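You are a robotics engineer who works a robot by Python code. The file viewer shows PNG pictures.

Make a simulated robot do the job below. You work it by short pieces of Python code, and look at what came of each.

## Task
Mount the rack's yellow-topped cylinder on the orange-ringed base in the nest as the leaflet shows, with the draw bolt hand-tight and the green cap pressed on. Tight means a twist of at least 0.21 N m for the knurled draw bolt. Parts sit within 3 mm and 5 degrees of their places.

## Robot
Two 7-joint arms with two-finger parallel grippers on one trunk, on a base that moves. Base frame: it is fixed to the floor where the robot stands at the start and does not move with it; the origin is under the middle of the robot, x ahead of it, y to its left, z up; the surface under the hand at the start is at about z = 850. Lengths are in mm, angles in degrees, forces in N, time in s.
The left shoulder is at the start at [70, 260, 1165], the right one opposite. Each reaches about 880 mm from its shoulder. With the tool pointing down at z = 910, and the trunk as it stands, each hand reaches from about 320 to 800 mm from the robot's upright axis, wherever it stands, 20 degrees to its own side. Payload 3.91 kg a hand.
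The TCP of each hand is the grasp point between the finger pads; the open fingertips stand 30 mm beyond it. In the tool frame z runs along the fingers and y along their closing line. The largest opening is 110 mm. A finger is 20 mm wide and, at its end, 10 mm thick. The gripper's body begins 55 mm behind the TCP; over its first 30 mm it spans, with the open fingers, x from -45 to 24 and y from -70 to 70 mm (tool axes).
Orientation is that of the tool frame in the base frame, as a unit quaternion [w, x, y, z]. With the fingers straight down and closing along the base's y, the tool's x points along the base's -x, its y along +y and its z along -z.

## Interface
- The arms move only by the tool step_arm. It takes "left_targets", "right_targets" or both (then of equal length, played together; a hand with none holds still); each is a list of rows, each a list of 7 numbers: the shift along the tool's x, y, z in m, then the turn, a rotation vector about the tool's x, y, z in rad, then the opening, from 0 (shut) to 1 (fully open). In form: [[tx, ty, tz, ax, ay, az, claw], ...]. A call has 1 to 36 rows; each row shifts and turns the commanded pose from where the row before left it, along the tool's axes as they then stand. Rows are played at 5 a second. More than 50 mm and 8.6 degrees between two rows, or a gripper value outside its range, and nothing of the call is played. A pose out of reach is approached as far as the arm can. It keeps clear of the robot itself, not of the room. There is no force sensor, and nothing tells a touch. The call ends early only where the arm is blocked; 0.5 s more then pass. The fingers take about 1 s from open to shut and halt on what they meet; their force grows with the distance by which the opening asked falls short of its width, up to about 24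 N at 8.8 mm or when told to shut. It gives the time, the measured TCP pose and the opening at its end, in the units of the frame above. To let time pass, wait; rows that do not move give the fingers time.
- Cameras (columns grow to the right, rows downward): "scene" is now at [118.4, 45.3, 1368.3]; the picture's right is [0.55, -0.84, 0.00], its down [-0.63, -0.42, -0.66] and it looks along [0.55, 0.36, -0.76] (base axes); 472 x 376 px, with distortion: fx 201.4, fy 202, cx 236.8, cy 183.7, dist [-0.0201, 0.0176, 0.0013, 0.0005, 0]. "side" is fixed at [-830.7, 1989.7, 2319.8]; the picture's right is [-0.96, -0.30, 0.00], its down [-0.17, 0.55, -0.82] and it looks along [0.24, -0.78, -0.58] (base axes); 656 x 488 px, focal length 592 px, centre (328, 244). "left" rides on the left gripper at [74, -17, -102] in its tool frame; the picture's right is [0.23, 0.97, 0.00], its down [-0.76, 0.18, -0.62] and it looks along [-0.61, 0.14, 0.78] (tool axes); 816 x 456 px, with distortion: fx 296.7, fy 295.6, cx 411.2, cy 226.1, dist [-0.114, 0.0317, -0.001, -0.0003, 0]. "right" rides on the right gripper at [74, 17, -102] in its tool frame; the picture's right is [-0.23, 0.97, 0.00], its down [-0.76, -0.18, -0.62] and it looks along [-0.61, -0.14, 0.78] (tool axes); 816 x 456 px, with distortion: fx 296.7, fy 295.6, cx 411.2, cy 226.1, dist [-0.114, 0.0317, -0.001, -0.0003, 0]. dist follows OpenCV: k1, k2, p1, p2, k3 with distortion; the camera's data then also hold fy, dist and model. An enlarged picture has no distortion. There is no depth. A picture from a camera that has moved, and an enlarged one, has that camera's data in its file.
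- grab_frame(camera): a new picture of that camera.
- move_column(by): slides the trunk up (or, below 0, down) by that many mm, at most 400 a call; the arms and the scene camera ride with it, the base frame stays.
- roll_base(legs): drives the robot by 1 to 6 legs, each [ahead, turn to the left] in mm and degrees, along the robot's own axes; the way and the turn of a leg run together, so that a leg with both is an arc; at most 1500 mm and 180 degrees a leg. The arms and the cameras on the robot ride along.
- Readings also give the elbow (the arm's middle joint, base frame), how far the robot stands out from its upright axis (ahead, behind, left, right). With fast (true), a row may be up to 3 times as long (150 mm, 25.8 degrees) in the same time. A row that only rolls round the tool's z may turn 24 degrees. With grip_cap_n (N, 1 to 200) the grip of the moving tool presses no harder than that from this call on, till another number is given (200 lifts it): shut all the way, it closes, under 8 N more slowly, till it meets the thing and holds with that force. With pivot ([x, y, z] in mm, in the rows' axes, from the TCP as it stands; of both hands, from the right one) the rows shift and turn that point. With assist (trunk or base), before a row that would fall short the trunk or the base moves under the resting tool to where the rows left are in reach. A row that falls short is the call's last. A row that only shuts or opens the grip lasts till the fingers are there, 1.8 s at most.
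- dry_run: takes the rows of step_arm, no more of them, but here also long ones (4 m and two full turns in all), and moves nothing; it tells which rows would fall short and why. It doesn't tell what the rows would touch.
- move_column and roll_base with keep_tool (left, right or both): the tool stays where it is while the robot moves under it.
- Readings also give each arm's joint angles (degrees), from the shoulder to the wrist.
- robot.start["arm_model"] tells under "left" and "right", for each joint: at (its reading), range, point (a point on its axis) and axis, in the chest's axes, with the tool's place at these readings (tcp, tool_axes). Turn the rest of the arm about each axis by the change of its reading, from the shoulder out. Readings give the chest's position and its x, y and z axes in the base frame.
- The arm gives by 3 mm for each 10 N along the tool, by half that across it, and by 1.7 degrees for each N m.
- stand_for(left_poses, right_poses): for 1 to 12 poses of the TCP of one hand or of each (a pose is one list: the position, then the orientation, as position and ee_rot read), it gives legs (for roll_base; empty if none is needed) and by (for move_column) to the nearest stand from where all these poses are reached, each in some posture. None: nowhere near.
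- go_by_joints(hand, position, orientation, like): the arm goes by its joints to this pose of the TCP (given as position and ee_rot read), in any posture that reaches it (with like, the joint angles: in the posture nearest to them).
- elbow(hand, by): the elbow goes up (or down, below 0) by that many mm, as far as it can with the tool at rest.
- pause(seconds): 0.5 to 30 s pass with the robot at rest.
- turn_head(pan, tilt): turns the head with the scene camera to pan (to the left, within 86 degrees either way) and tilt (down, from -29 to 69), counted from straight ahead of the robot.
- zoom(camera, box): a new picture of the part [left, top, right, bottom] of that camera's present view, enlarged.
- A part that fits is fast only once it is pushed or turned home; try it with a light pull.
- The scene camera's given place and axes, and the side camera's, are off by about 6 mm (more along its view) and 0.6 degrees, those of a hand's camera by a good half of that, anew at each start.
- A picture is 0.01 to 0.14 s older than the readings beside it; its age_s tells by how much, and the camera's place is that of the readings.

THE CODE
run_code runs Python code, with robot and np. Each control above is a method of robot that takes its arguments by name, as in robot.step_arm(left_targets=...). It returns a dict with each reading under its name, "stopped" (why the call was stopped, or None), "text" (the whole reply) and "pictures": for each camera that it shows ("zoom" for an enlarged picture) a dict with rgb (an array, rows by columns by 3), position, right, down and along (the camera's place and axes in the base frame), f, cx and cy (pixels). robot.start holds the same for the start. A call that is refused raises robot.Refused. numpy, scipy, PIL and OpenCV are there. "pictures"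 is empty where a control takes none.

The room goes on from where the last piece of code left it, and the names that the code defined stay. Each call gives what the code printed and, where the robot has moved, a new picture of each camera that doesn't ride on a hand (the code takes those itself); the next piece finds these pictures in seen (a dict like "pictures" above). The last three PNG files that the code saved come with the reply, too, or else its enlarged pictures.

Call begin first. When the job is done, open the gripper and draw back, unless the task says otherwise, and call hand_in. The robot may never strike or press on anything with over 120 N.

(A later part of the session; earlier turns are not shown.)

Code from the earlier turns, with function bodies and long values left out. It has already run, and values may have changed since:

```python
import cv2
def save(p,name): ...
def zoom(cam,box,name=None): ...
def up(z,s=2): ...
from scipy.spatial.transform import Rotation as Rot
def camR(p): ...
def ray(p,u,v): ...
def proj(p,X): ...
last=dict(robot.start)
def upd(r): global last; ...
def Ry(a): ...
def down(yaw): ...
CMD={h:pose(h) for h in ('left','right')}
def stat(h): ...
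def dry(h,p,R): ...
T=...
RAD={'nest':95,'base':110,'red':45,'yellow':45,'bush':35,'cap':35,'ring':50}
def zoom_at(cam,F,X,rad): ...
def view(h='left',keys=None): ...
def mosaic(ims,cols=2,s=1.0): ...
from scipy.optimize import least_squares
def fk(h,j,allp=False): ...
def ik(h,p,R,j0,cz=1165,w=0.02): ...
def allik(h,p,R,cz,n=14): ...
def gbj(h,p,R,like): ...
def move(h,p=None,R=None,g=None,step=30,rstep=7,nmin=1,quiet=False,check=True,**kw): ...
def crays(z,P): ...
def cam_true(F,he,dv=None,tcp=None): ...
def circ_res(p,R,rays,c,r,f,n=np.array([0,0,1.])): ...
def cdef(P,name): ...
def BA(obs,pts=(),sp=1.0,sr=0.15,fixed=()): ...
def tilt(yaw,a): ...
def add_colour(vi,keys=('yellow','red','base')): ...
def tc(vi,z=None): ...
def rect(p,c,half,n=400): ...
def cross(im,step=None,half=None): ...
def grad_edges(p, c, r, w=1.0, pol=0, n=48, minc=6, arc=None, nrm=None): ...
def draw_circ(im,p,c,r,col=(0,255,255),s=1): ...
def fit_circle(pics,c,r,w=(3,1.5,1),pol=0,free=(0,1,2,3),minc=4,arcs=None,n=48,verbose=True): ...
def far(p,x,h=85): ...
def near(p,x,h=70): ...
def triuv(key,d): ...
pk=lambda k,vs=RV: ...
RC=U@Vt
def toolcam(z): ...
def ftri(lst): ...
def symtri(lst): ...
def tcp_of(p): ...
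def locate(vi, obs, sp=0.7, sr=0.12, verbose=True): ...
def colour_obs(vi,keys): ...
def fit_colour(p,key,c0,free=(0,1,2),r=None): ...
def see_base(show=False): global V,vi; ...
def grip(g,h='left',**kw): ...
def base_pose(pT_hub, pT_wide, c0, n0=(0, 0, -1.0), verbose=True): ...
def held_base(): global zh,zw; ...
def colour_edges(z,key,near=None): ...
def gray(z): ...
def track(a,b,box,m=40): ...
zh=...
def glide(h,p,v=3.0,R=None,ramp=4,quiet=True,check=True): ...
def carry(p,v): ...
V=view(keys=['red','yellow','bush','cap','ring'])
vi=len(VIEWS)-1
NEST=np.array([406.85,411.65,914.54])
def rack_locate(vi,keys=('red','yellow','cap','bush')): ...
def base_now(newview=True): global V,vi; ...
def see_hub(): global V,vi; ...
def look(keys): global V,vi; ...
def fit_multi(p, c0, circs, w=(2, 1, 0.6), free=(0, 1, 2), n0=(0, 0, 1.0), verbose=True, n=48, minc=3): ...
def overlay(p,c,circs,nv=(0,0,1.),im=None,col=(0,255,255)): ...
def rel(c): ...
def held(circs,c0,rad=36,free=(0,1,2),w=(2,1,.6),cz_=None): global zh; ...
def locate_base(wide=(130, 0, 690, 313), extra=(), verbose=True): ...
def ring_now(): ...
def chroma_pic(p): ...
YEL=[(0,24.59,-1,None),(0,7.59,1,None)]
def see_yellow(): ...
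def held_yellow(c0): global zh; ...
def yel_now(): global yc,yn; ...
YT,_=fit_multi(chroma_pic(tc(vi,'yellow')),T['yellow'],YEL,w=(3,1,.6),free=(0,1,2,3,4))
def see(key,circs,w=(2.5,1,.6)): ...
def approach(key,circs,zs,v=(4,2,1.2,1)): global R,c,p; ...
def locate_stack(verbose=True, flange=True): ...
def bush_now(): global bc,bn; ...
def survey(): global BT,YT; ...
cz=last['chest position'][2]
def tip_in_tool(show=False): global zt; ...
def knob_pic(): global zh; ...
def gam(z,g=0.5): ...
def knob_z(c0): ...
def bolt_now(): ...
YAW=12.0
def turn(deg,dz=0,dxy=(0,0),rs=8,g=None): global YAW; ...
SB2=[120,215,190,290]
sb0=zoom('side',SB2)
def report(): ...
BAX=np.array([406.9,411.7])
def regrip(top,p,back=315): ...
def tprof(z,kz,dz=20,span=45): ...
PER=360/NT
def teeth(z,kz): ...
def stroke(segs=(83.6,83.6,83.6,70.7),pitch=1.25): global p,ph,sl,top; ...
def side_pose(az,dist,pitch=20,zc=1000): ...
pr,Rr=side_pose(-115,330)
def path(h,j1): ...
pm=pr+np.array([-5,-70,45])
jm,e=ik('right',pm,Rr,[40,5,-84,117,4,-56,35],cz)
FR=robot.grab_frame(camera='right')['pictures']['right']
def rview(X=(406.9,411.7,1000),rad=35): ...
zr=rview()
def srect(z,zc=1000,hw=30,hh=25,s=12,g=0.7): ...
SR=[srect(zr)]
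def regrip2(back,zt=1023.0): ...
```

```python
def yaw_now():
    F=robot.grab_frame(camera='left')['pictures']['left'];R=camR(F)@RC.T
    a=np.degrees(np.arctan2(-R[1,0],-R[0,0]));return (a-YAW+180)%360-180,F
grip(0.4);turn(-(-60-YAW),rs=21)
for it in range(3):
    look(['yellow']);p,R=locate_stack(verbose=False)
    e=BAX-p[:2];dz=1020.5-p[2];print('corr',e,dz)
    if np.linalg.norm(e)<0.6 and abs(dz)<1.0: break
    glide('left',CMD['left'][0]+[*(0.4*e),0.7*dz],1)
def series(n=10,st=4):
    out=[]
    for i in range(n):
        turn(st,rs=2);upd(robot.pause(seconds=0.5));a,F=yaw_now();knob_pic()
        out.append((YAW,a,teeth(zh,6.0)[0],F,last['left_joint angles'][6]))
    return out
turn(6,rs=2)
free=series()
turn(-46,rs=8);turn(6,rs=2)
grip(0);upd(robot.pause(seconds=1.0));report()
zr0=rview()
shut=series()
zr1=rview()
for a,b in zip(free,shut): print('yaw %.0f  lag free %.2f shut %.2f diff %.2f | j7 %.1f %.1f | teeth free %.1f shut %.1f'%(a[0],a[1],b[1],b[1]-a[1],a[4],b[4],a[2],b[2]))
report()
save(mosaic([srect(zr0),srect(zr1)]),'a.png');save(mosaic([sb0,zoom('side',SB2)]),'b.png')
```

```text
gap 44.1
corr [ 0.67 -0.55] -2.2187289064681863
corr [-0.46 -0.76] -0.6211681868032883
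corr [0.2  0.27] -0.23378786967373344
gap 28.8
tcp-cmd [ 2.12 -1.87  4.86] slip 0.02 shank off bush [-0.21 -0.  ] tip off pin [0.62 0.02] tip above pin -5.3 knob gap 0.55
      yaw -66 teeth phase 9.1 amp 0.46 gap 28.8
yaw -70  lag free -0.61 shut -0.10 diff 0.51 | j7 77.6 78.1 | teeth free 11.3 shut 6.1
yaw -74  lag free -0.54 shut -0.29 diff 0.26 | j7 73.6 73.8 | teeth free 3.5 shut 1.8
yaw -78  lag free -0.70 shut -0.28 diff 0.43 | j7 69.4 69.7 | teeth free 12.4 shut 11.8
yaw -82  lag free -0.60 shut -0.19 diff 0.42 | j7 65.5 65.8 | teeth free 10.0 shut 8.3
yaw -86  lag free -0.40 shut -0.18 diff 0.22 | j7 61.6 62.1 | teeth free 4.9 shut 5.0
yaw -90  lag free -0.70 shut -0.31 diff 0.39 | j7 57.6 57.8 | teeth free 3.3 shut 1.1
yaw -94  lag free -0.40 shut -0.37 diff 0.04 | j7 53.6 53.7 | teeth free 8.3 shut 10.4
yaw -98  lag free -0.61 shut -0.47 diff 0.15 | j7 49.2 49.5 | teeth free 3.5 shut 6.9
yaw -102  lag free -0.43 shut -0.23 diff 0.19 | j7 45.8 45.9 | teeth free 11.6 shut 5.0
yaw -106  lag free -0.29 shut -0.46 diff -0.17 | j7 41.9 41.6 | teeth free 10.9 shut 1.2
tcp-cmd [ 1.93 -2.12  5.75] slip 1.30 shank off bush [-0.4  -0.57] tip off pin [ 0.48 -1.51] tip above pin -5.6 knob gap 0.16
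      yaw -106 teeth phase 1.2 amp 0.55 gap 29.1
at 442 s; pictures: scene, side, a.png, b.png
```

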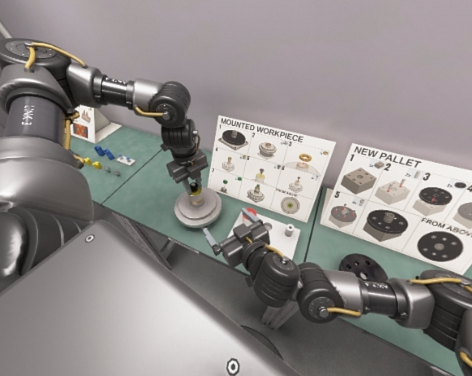

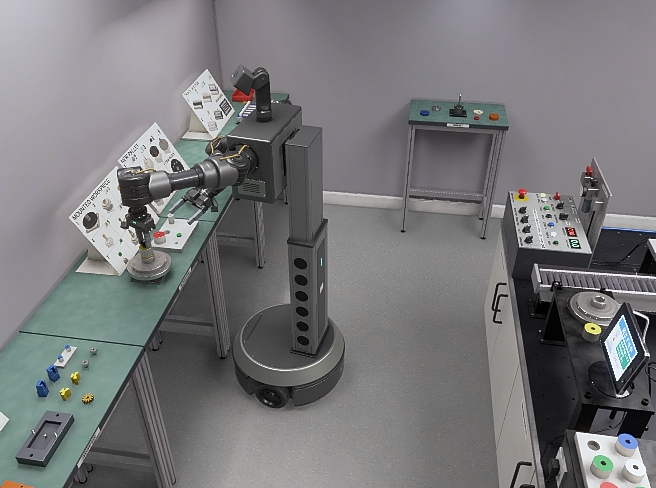

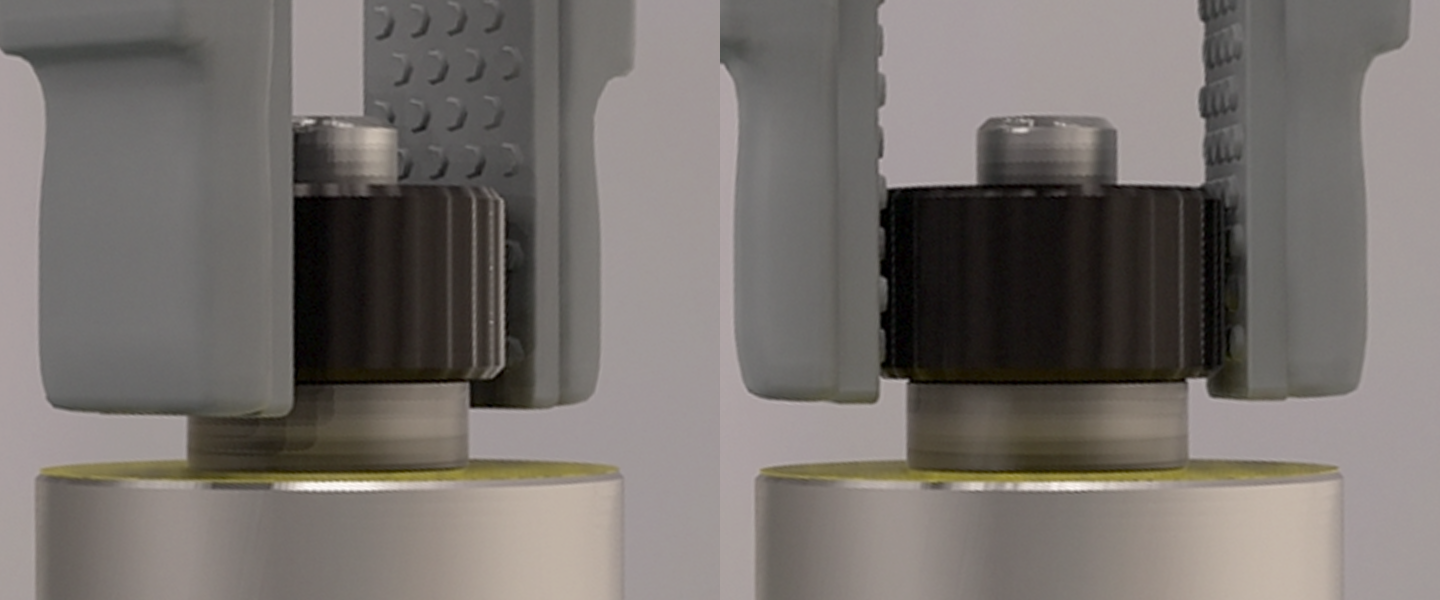

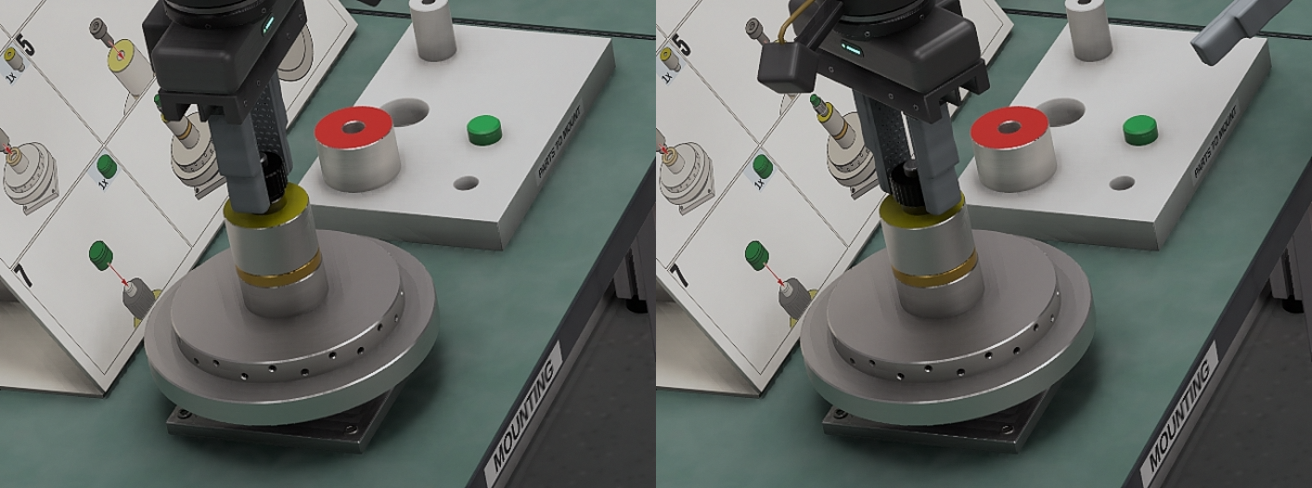

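```python
LB0=np.array([516.4,463.5,860.]);LB1=np.array([589.3,47.9,857.]);LT0=np.array([580,470,1138.])
Ln=np.cross(LB1-LB0,LT0-LB0);Ln/=np.linalg.norm(Ln)
def scene_pt(o,d):
    c=[]
    s=((LB0-o)@Ln)/(d@Ln);X=o+s*d
    if s>0 and 855<X[2]<1135 and 55<X[1]<460: return X,0
    s=(850-o[2])/d[2];X=o+s*d
    if s>0 and (X[0]-330)+(X[1]-250)*0.175>25 and X[0]<760:
        if np.linalg.norm(X[:2]-BAX)<130 or (30<X[1]<290 and X[0]<560): return None,-1
        return X,1
    s=(0-o[2])/d[2];X=o+s*d
    if s>0 and s<2500 and (X[0]-330)+(X[1]-250)*0.175<0: return o+d*(s if np.hypot(X[0]+60,X[1])>330 else s*0.75),2
    return None,-1
hand_mask=np.full((456,816),255,np.uint8)
cv2.fillPoly(hand_mask,[np.array([[0,456],[30,440],[110,330],[180,245],[270,245],[335,140],[490,160],[550,300],[640,315],[690,400],[730,456]])],0)
def relrot(A,B,verbose=False):
    a=cv2.cvtColor(A['rgb'],cv2.COLOR_RGB2GRAY);b=cv2.cvtColor(B['rgb'],cv2.COLOR_RGB2GRAY)
    pa=cv2.goodFeaturesToTrack(a,400,0.02,6,mask=hand_mask);pb,st,_=cv2.calcOpticalFlowPyrLK(a,b,pa,None,winSize=(15,15),maxLevel=2,criteria=(3,50,0.001))
    X=[];U=[];K=[]
    for u,v,s in zip(pa[:,0],pb[:,0],st[:,0]):
        if not s: continue
        P,k=scene_pt(*ray(A,*u))
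        if P is not None: X.append(P);U.append(v);K.append(k)
    X=np.array(X);U=np.array(U)
    def f(x):
        R=Rot.from_rotvec(np.radians(x[3:])).as_matrix()@camR(A);d=dict(A);d.update(position=A['position']+x[:3],right=R[:,0],down=R[:,1],along=R[:,2])
        return (proj(d,X)-U).ravel()
    s=least_squares(f,np.zeros(6),loss='cauchy',f_scale=0.15);sd=np.sqrt(np.diag(np.linalg.inv(s.jac.T@s.jac)))*0.15
    if verbose: print(np.bincount(K),'t',s.x[:3],'rot',s.x[3:].round(3).tolist(),'sd yaw %.3f'%sd[5],'med',np.median(np.abs(s.fun)).round(2))
    return s.x
for a,b in zip(free,shut): print(a[0],end=' ');relrot(a[3],b[3],True)
save(free[3][3],'a.png')
```

```text
-70.0 [42  3 43] t [0.27 0.29 0.04] rot [-0.013, -0.129, 0.634] sd yaw 0.017 med 0.11
-74.0 [49  3 42] t [ 0.35 -0.07 -0.5 ] rot [0.018, -0.142, 0.174] sd yaw 0.014 med 0.08
-78.0 [60  3 35] t [-0.04  0.89 -0.78] rot [-0.086, -0.026, 0.455] sd yaw 0.017 med 0.18
-82.0 [63  3 36] t [0.77 0.76 0.69] rot [-0.006, -0.065, 0.355] sd yaw 0.014 med 0.08
-86.0 [75  4 39] t [ 0.49 -0.    0.49] rot [0.044, -0.167, 0.292] sd yaw 0.012 med 0.06
-90.0 [98  5 35] t [0.1  1.27 0.01] rot [-0.004, -0.287, 0.275] sd yaw 0.019 med 0.18
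-94.0 [114   4  29] t [-0.23  0.54 -0.08] rot [0.032, -0.333, 0.072] sd yaw 0.013 med 0.05
-98.0 [123   4  27] t [-0.61  0.33  0.44] rot [0.002, -0.308, 0.213] sd yaw 0.014 med 0.11
-102.0 [145   2  26] t [-0.82  0.75  0.26] rot [0.031, -0.44, 0.133] sd yaw 0.016 med 0.12
-106.0 [151   4  25] t [0.26 0.19 0.13] rot [-0.28, -0.422, -0.173] sd yaw 0.015 med 0.09
at 442 s; pictures: a.png
```

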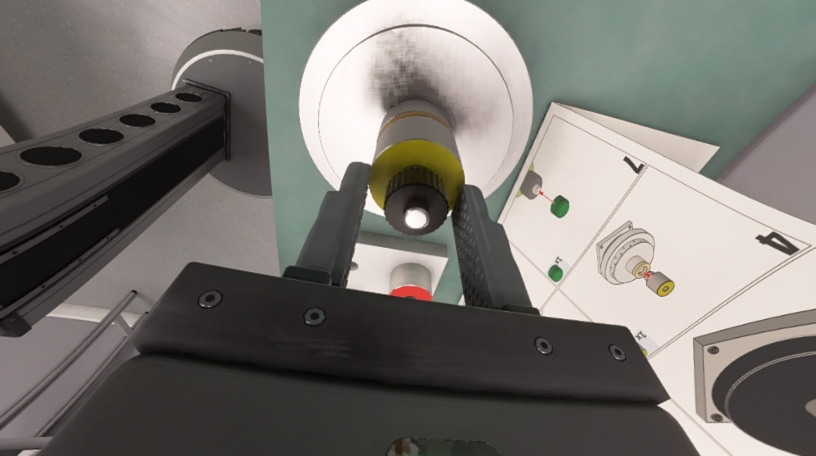

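```python
def ab():
    a,F=yaw_now();return a,F
a0,F0=ab();grip(0.4);a1,F1=ab();print('now: lag shut %.2f open %.2f'%(a0,a1));relrot(F0,F1,True)
print(last['chest position'])
turn(-(-66-YAW),rs=21)
def centre(zt=1020.5):
    for it in range(4):
        look(['yellow']);p,R=locate_stack(verbose=False)
        e=BAX-p[:2];dz=zt-p[2]
        if np.linalg.norm(e)<0.5 and abs(dz)<1.0: break
        glide('left',CMD['left'][0]+[*(0.4*e),0.7*dz],1)
    print('centred',e,dz,'tcp-cmd',p-CMD['left'][0])
centre()
res=[]
for i in range(6):
    turn(2,rs=2);af,Ff=ab()
    grip(0);upd(robot.pause(seconds=0.6));knob_pic();t0_=teeth(zh,6.0)[0]
    turn(6,rs=3);a0,F0=ab();knob_pic();t1_=teeth(zh,6.0)[0]
    grip(0.36);a1,F1=ab()
    x=relrot(F0,F1)
    print('yaw %.0f free-before %.2f shut %.2f open %.2f springback %.2f slip %.1f'%(YAW,af,a0,a1,-x[5],-((t1_-t0_+9)%PER-9)));res.append((af,a0,a1,-x[5]))
print(np.mean(res,0))
```

```text
gap 44.2
now: lag shut -0.46 open -0.40
[146   4  25] t [ 0.21 -0.77 -0.  ] rot [0.355, 0.305, -0.029] sd yaw 0.012 med 0.07
[0.1, -0.2, 1300.9]
centred [ 0.2  -0.25] 0.05732337585197911 tcp-cmd [ 1.63 -1.85  5.  ]
gap 29.2
gap 40.1
yaw -74 free-before -0.49 shut -0.06 open -0.67 springback 0.77 slip 5.3
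gap 29.2
gap 40.0
yaw -82 free-before -0.50 shut 0.19 open -0.45 springback 0.79 slip 4.5
gap 29.2
gap 40.3
yaw -90 free-before -0.42 shut 0.25 open -0.46 springback 0.98 slip 3.2
gap 29.0
gap 40.3
yaw -98 free-before -0.45 shut 0.11 open -0.50 springback 0.87 slip 5.6
gap 28.8
gap 40.4
yaw -106 free-before -0.47 shut 0.21 open -0.70 springback 1.26 slip 4.7
gap 29.3
gap 40.0
yaw -114 free-before -0.59 shut -0.02 open -0.66 springback 0.77 slip 4.8
[-0.49  0.11 -0.57  0.91]
at 466 s; pictures: scene, side, 1200_zoom.png, 1207_zoom.png, 1210_zoom.png
```

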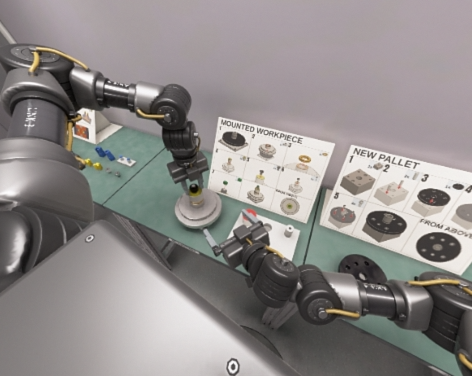

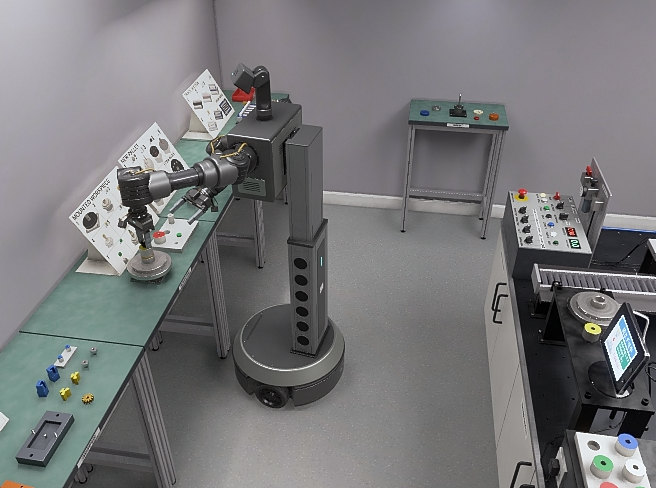

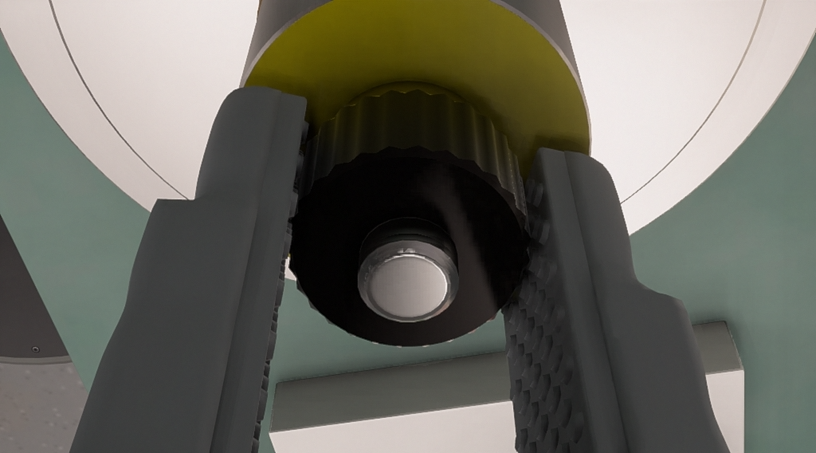

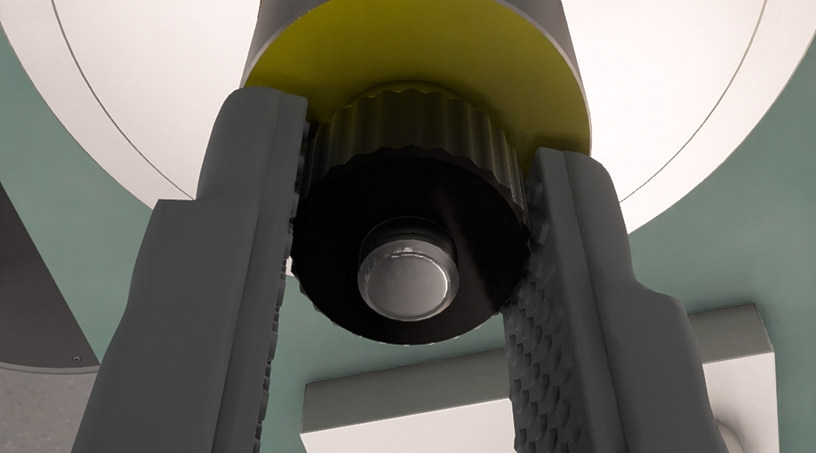

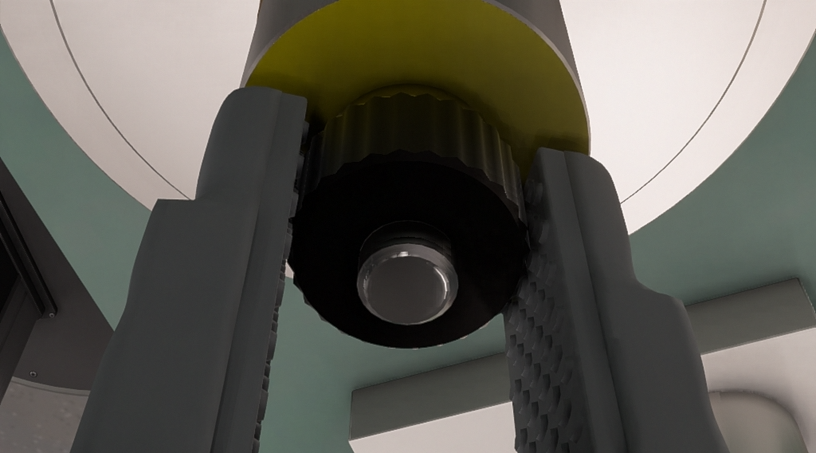

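```python
glide('left',CMD['left'][0]+[0,0,55],4)
zr=rview((406.9,411.7,975),60);a=srect(zr,975,45,50,8)
CMD['left']=(CMD['left'][0]+[1.5,-1.8,4.5],CMD['left'][1])
move('left',CMD['left'][0],down(-79));YAW=-79
move('right',[335,-10,1040],Rr,step=20)
move('left',[412,169,1075],g=0.32,step=25)
move('left',[412,169,950],step=20)
T['cap']=np.array([412.44,168.65,885.54]);RAD['cap']=22
CAP=[(0,9.51,0,None),(-1.54,10.98,0,(0,85))]
c,p,R=see('cap',CAP)
save(a,'a.png');save(mosaic([V['F'],overlay(tc(vi,'cap'),c,CAP)],1),'b.png')
```

```text
left pos [ 405.7  411.7 1074.5] meas-cmd [-0.86 -0.3  -0.45] roterr [ 0.15  0.18 -0.45] yaw -79.4 gap 40.0 j [ 119.3   62.3 -122.7  124.8  -77.5    7.3   70. ] t 471.0
right pos [ 334.6   -9.3 1038.1] meas-cmd [-0.4  0.7 -1.9] roterr [-0.11  0.03  0.08] yaw 65.1 gap 110.1 j [  57.4   37.3 -114.6  142.3   27.6  -42.5   38.5] t 473.9
left pos [ 409.5  169.1 1074.5] meas-cmd [-2.5  0.1 -0.5] roterr [ 0.22  0.27 -0.54] yaw -79.5 gap 35.5 j [ 112.    24.  -113.1  129.   -67.     7.5  112.8] t 476.4
left pos [409.5 168.2 949.9] meas-cmd [-2.5 -0.8 -0.1] roterr [ 0.22  0.27 -0.54] yaw -79.5 gap 35.5 j [  95.5   21.4 -120.1  121.2  -63.1   -9.3  106.6] t 478.4
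fit [411.88 169.05 886.03] tilt [0. 0.] n [40, 48] med 0.08 inl 1.0
TCP [409.23 168.59 949.98] tcp-cmd [-2.77 -0.41 -0.02] in tool [-0.19  2.85 63.95]
at 478 s; pictures: scene, side, a.png, b.png
```

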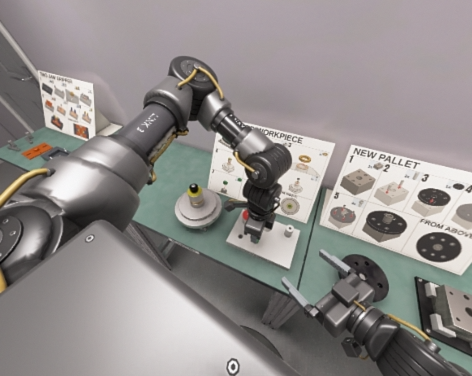

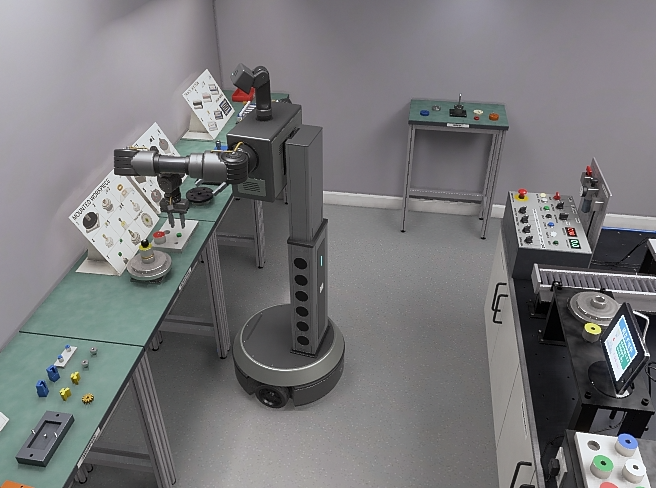

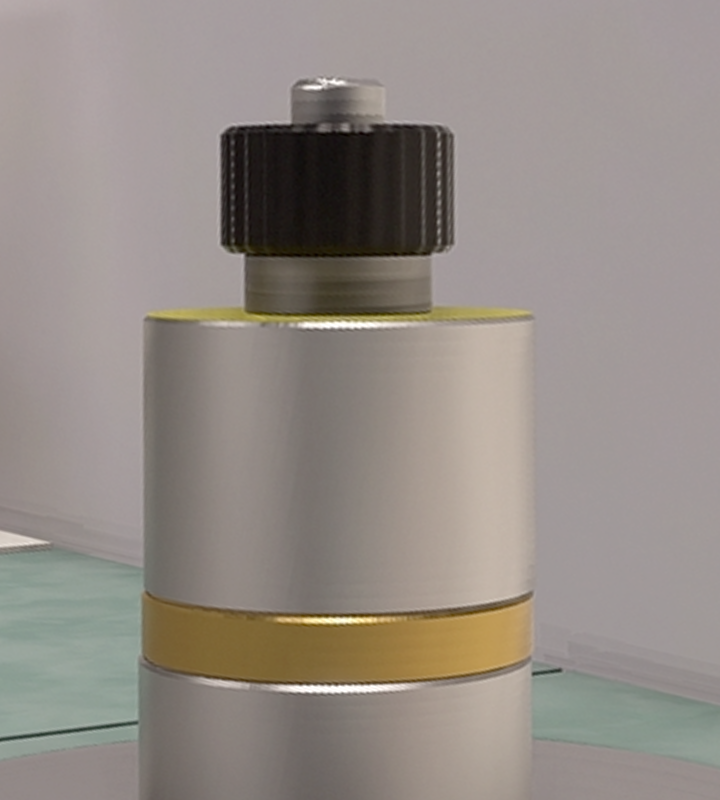

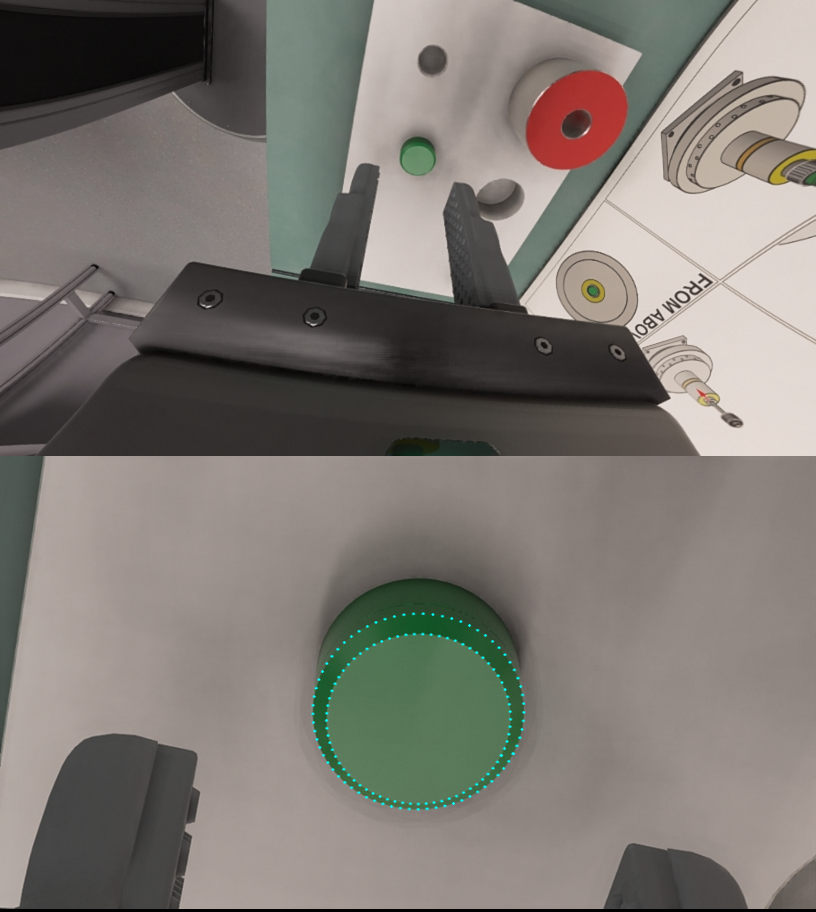

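```python
approach('cap',CAP,(34,24,19.8))
if np.abs((R.T@(c-p))[:2]).max()>0.8: approach('cap',CAP,(19.8,),v=(1,))
grip(0);upd(robot.pause(seconds=1));print(last['left_finger_gap'])
CAPH=CAP+[(-10.9,11.0,0,(180,60))]
cc,cn=held(CAPH,R.T@(c-p),rad=22)
glide('left',CMD['left'][0]+[0,0,30],3);cc,cn=held(CAPH,cc,rad=22);held(CAPH,cc,rad=22,free=(0,1,2,3,4))
save(overlay(zh,cc,CAPH,cn),'a.png')
```

```text
fit [412.74 169.16 886.58] tilt [0. 0.] n [39, 48] med 0.08 inl 0.95
TCP [410.95 168.65 921.22] tcp-cmd [-2.65 -0.62  1.18] in tool [ 0.07  1.93 34.64]
fit [411.67 168.39 887.3 ] tilt [0. 0.] n [40, 48] med 0.12 inl 0.91
TCP [410.95 166.81 911.43] tcp-cmd [-3.72 -2.77  2.03] in tool [ 1.37  1.15 24.13]
fit [411.42 169.36 886.11] tilt [0. 0.] n [42, 48] med 0.11 inl 0.88
TCP [411.76 169.25 906.2 ] tcp-cmd [-3.34 -1.28  1.13] in tool [ 0.1  -0.23 20.08]
gap 21.0
21.0
fit [ 0.15 -0.03 19.87] tilt [0. 0.] n [43, 43, 47] med 0.14 inl 0.86
fit [ 0.13 -0.02 19.92] tilt [0. 0.] n [43, 47, 48] med 0.15 inl 0.86
fit [ 0.12 -0.04 19.97] tilt [-0.3  -0.19] n [43, 47, 48] med 0.09 inl 0.84
at 489 s; pictures: scene, side, a.png
```

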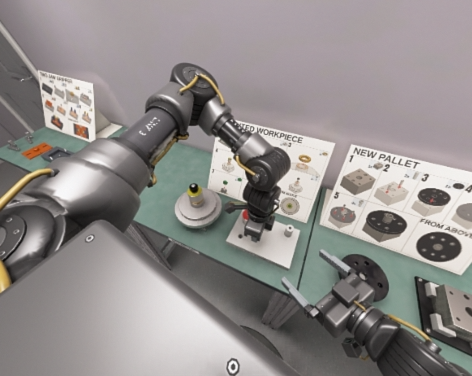

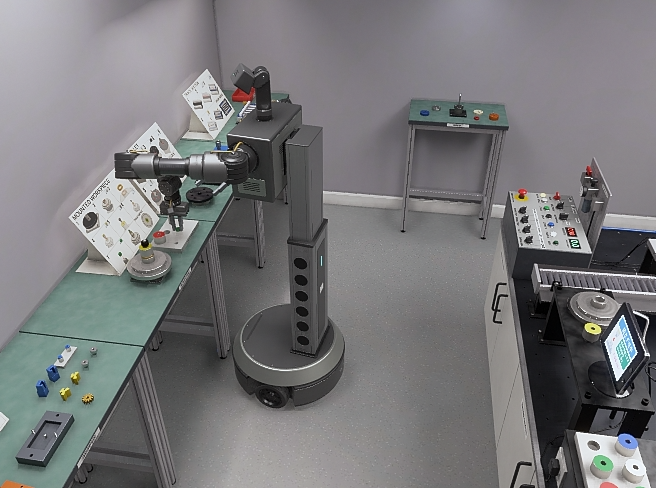

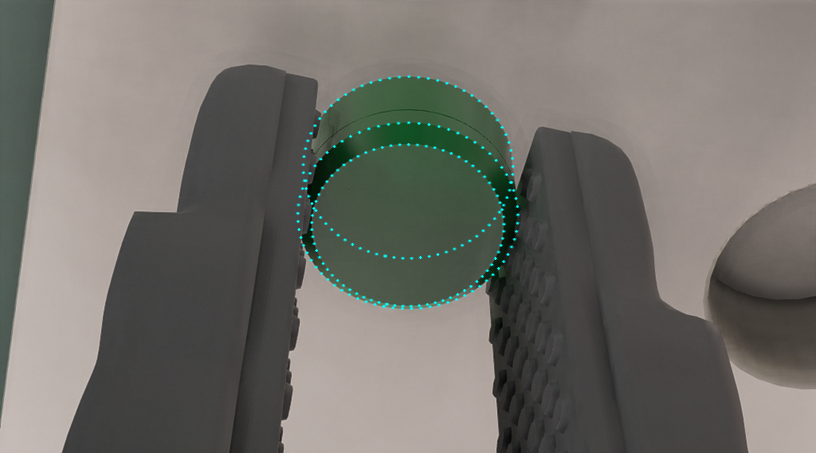

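```python
CAPT=np.array([0.13,-0.03,19.92])
move('left',[412,169,1095],step=25)
move('left',[400,396,1095],down(-115),step=25);YAW=-115
move('right',pr,Rr,step=20)
T['bolt']=np.array([406.9,411.7,1016.3])
look(['yellow','bolt']);p,R=locate_base()
YT,_=fit_multi(chroma_pic(tc(vi,'yellow')),YT,[YEL[0]],w=(3,1,.6),free=(0,1))
p_=gam(tc(vi,'bolt'));ST,_=fit_multi(p_,T['bolt'],[(0,4.55,0,None),(-1.0,6.0,-1,(0,100)),(-5.9,14.3,1,(0,60))],w=(2,1,.6),free=(0,1))
print('stud',ST,ST-NEST,'yellow',YT-NEST)
save(overlay(p_,ST,[(0,4.55,0,None),(-1.0,6.0,-1,None),(-5.9,14.3,1,None)]),'a.png');save(V['F'],'b.png')
```

```text
left pos [ 409.5  167.  1095. ] meas-cmd [-2.5 -2.   0. ] roterr [ 0.22  0.27 -0.54] yaw -79.5 gap 21.0 j [ 114.4   24.3 -111.5  129.3  -67.6   10.6  113.2] t 491.2
left pos [ 398.8  395.9 1094.7] meas-cmd [-1.2 -0.1 -0.3] roterr [ 0.04  0.16 -0.48] yaw -115.5 gap 21.0 j [ 121.8   60.7 -121.8  128.2  -78.3    9.9   38.7] t 493.7
right pos [ 332.1  214.3 1033.3] meas-cmd [-1.95 -0.94 -1.35] roterr [-0.11  0.03  0.08] yaw 65.1 gap 110.1 j [  58.5   -0.8 -107.7  116.8   19.1  -57.9   54.6] t 496.7
dv [-0.01 -0.33 -0.22 -0.05 -0.02 -0.  ] med res 0.17 TCP [ 399.8   395.4  1094.65] tcp-cmd [-0.2  -0.6  -0.35] rot-cmd [ 0.04  0.28 -0.38]
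fit [406.82 411.68 986.13] tilt [0. 0.] n [48] med 0.1 inl 1.0
fit [ 406.57  411.58 1016.3 ] tilt [0. 0.] n [39, 48, 38] med 1.02 inl 0.5
stud [ 406.57  411.58 1016.3 ] [ -0.28  -0.07 101.76] yellow [-0.03  0.03 71.59]
at 497 s; pictures: scene, side, a.png, b.png
```

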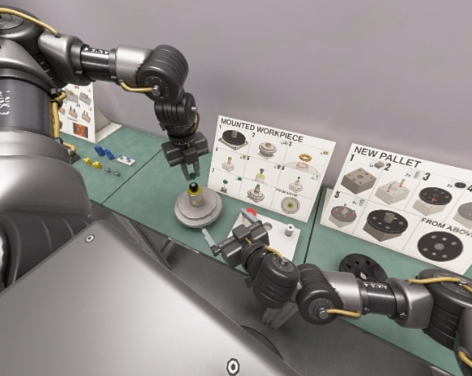

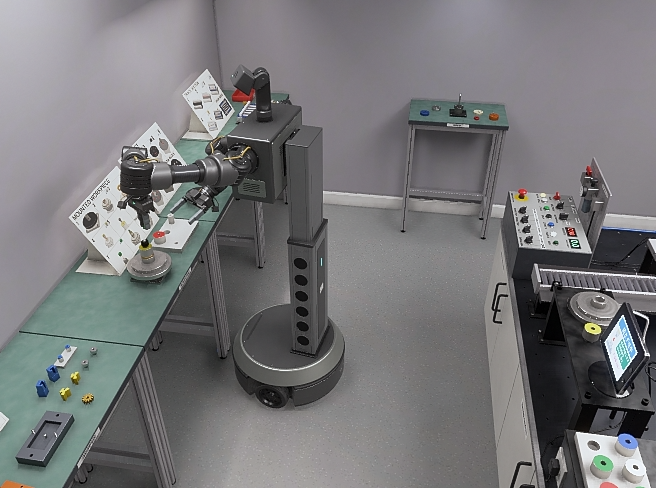

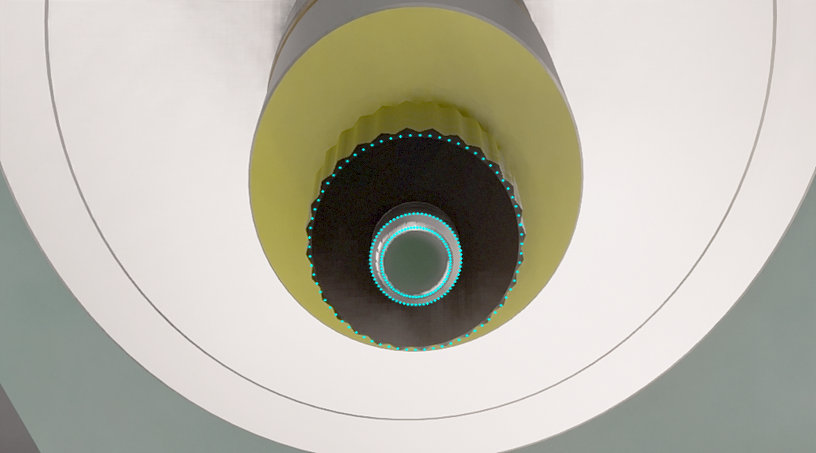

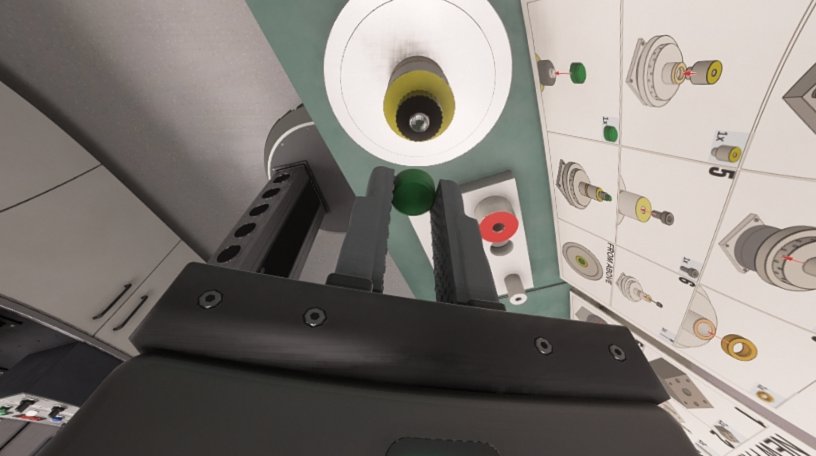

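```python
SAX=np.array([406.78,411.63]);KNOBTOP=1010.3
T['yellow']=YT.copy()
def cap_now(fit=True):
    global cc
    look(['yellow']);p,R=locate_stack(verbose=False)
    cc,_=held(CAPH,cc,rad=22) if fit else (cc,0)
    bot=p+R@(CAPT+[0,0,10.9]);print('  tcp-cmd',p-CMD['left'][0],'cap off stud',bot[:2]-SAX,'above knob %.2f'%(bot[2]-KNOBTOP));return bot,p
bot=p+R@(CAPT+[0,0,10.9])
glide('left',CMD['left'][0]+[*(SAX-bot[:2]),KNOBTOP+14-bot[2]],4);bot,p=cap_now()
for it in range(6):
    e=SAX-bot[:2];dz=KNOBTOP+7.7-bot[2]
    if np.linalg.norm(e)<0.35 and dz>-1.0: break
    glide('left',CMD['left'][0]+[*(0.45*e),min(0,0.75*dz)],1);bot,p=cap_now(False)
cc,_=held(CAPH,CAPT,rad=22)
save(mosaic([srect(rview((406.9,411.7,1010)),1012,28,22,14),overlay(zh,CAPT,CAPH,(0,0,-1))]),'a.png')
```

```text
fit [ 0.21 -0.05 19.84] tilt [0. 0.] n [35, 42, 48] med 0.32 inl 0.7
  tcp-cmd [-0.16 -0.66  0.98] cap off stud [ 0.02 -0.05] above knob 15.34
  tcp-cmd [-0.38 -0.67 -0.06] cap off stud [-0.21 -0.05] above knob 8.57
fit [ 0.17 -0.03 19.9 ] tilt [0. 0.] n [34, 42, 48] med 0.2 inl 0.77
at 502 s; pictures: scene, side, a.png
```

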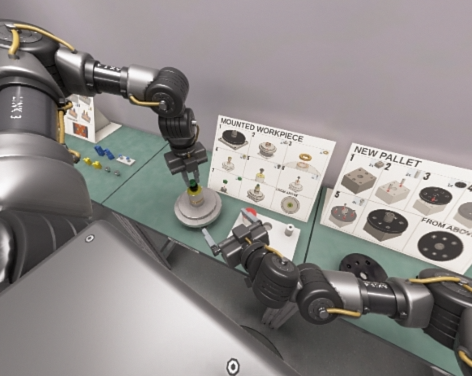

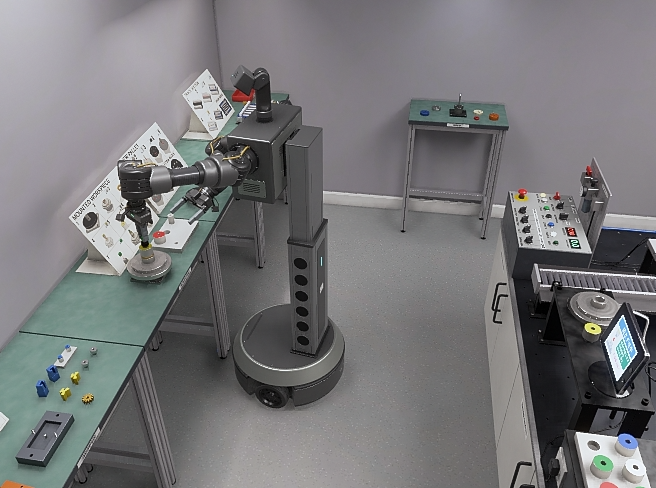

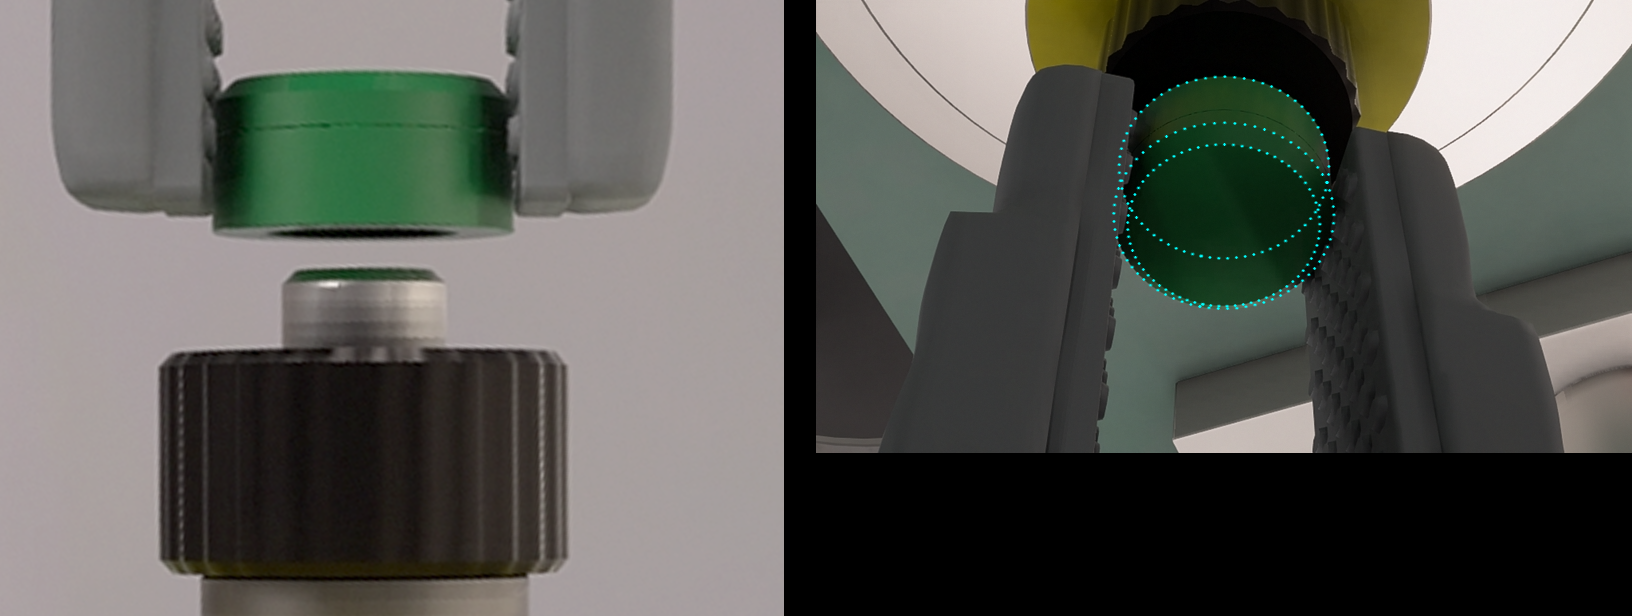

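```python
SR=[]
def cshot(): 
    im=srect(rview((406.9,411.7,1010)),1014,24,16,12);SR.append(im);return im
for dz in (-3.5,-2,-2,-2,-2,-2):
    glide('left',CMD['left'][0]+[0,0,dz],1);bot,p=cap_now();cshot()
    if p[2]-CMD['left'][0][2]>5.5 or cc[2]<18.9: break
save(mosaic(SR,3),'a.png')
```

```text
fit [ 0.14 -0.03 19.96] tilt [0. 0.] n [35, 42, 48] med 0.19 inl 0.77
  tcp-cmd [-0.49 -1.57  0.26] cap off stud [-0.3  -0.93] above knob 5.39
fit [ 0.14 -0.03 19.96] tilt [0. 0.] n [33, 41, 48] med 0.2 inl 0.78
  tcp-cmd [ 0.16 -1.57  1.28] cap off stud [ 0.36 -0.9 ] above knob 4.41
fit [ 0.13 -0.03 19.99] tilt [0. 0.] n [35, 40, 48] med 0.19 inl 0.78
  tcp-cmd [-0.34 -1.17  0.43] cap off stud [-0.17 -0.51] above knob 1.56
fit [ 0.09 -0.02 20.03] tilt [0. 0.] n [35, 41, 45] med 0.18 inl 0.77
  tcp-cmd [-0.1  -0.89  0.75] cap off stud [ 0.08 -0.26] above knob -0.12
fit [ 0.09 -0.03 20.03] tilt [0. 0.] n [34, 44, 46] med 0.18 inl 0.77
  tcp-cmd [-0.   -0.81  2.69] cap off stud [ 0.18 -0.12] above knob -0.18
fit [ 0.08 -0.02 20.04] tilt [0. 0.] n [34, 43, 46] med 0.15 inl 0.76
  tcp-cmd [-0.25 -1.    4.65] cap off stud [ 0.05 -0.28] above knob -0.22
at 510 s; pictures: scene, side, a.png
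```

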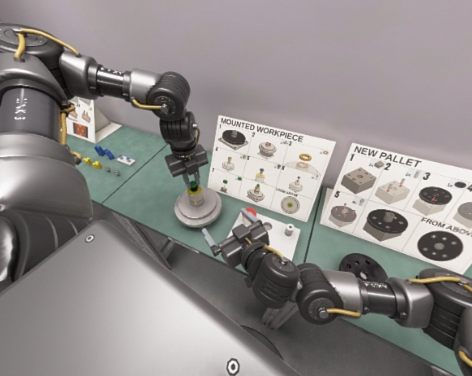

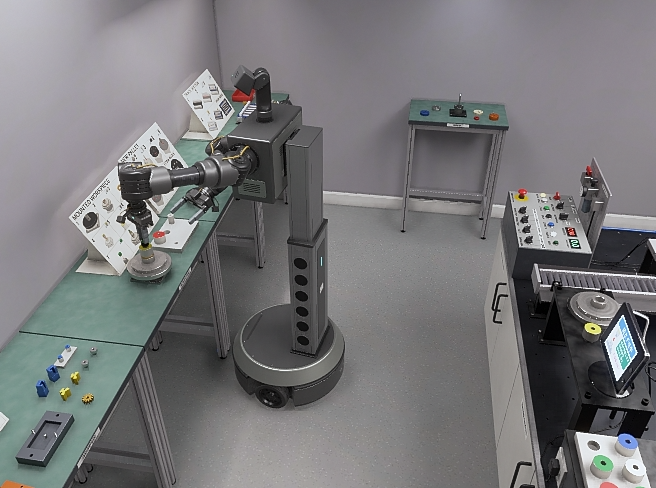

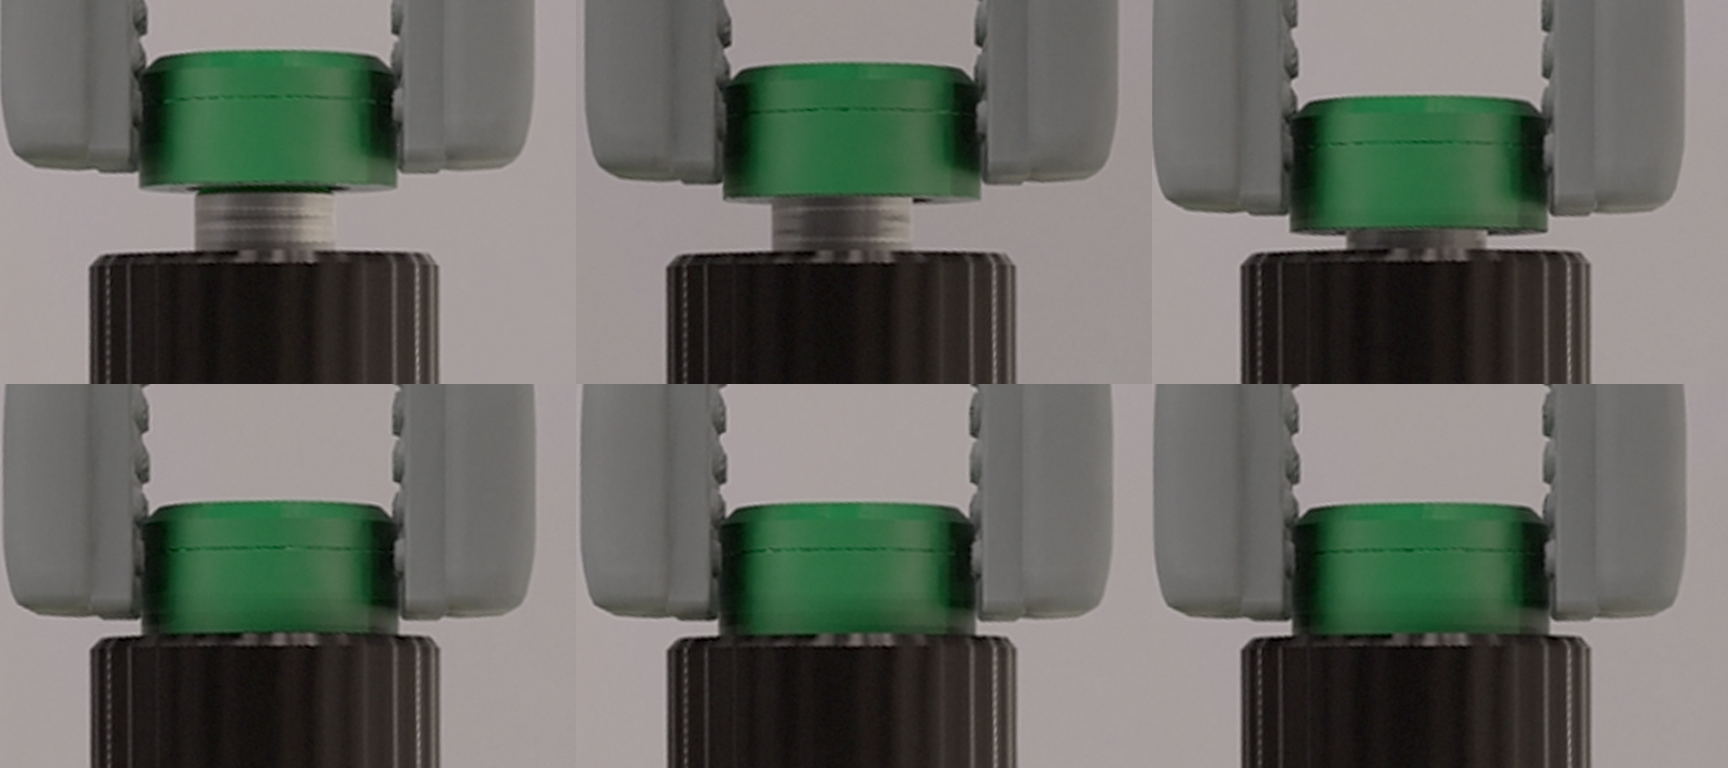

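```python
glide('left',CMD['left'][0]+[0,0,3.5],1.5)
grip(0.33)
glide('left',CMD['left'][0]+[0,0,20],3)
grip(0);upd(robot.pause(seconds=0.5))
SR=[];cshot()
def tcp_now():
    look(['yellow']);p,R=locate_stack(verbose=False);print('TCP',p,'tcp-cmd',p-CMD['left'][0],'meas',last['left_position']);return p
p=tcp_now()
glide('left',CMD['left'][0]+[*(0.5*(SAX-p[:2])),1053-p[2]],1.5);p=tcp_now();off0=p[2]-CMD['left'][0][2]
for dz in (-4,-4,-3,-3):
    glide('left',CMD['left'][0]+[0,0,dz],1);p=tcp_now();cshot()
    Fz=(p[2]-CMD['left'][0][2]-off0)/0.3;print('   press ~%.0f N'%Fz)
    if Fz>33: break
upd(robot.pause(seconds=1))
glide('left',[*CMD['left'][0][:2],1065],2);cshot()
save(mosaic(SR,3),'a.png')
```

```text
gap 36.4
gap 0.3
TCP [ 406.14  410.34 1060.74] tcp-cmd [-0.96 -1.76  0.99] meas [405.6, 410.5, 1059.3]
TCP [ 406.76  412.24 1052.39] tcp-cmd [-0.65 -0.51  0.39] meas [406.7, 411.9, 1051.4]
TCP [ 407.44  411.69 1050.27] tcp-cmd [ 0.02 -1.06  2.26] meas [406.4, 411.9, 1050.4]
   press ~6 N
TCP [ 407.34  411.55 1050.1 ] tcp-cmd [-0.08 -1.2   6.09] meas [406.3, 411.7, 1050.2]
   press ~19 N
TCP [ 407.28  411.39 1050.03] tcp-cmd [-0.13 -1.35  9.02] meas [406.3, 411.6, 1050.1]
   press ~29 N
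TCP [ 407.1   411.13 1049.95] tcp-cmd [-0.32 -1.62 11.94] meas [407.8, 411.0, 1050.8]
   press ~39 N
at 528 s; pictures: scene, side, a.png
```

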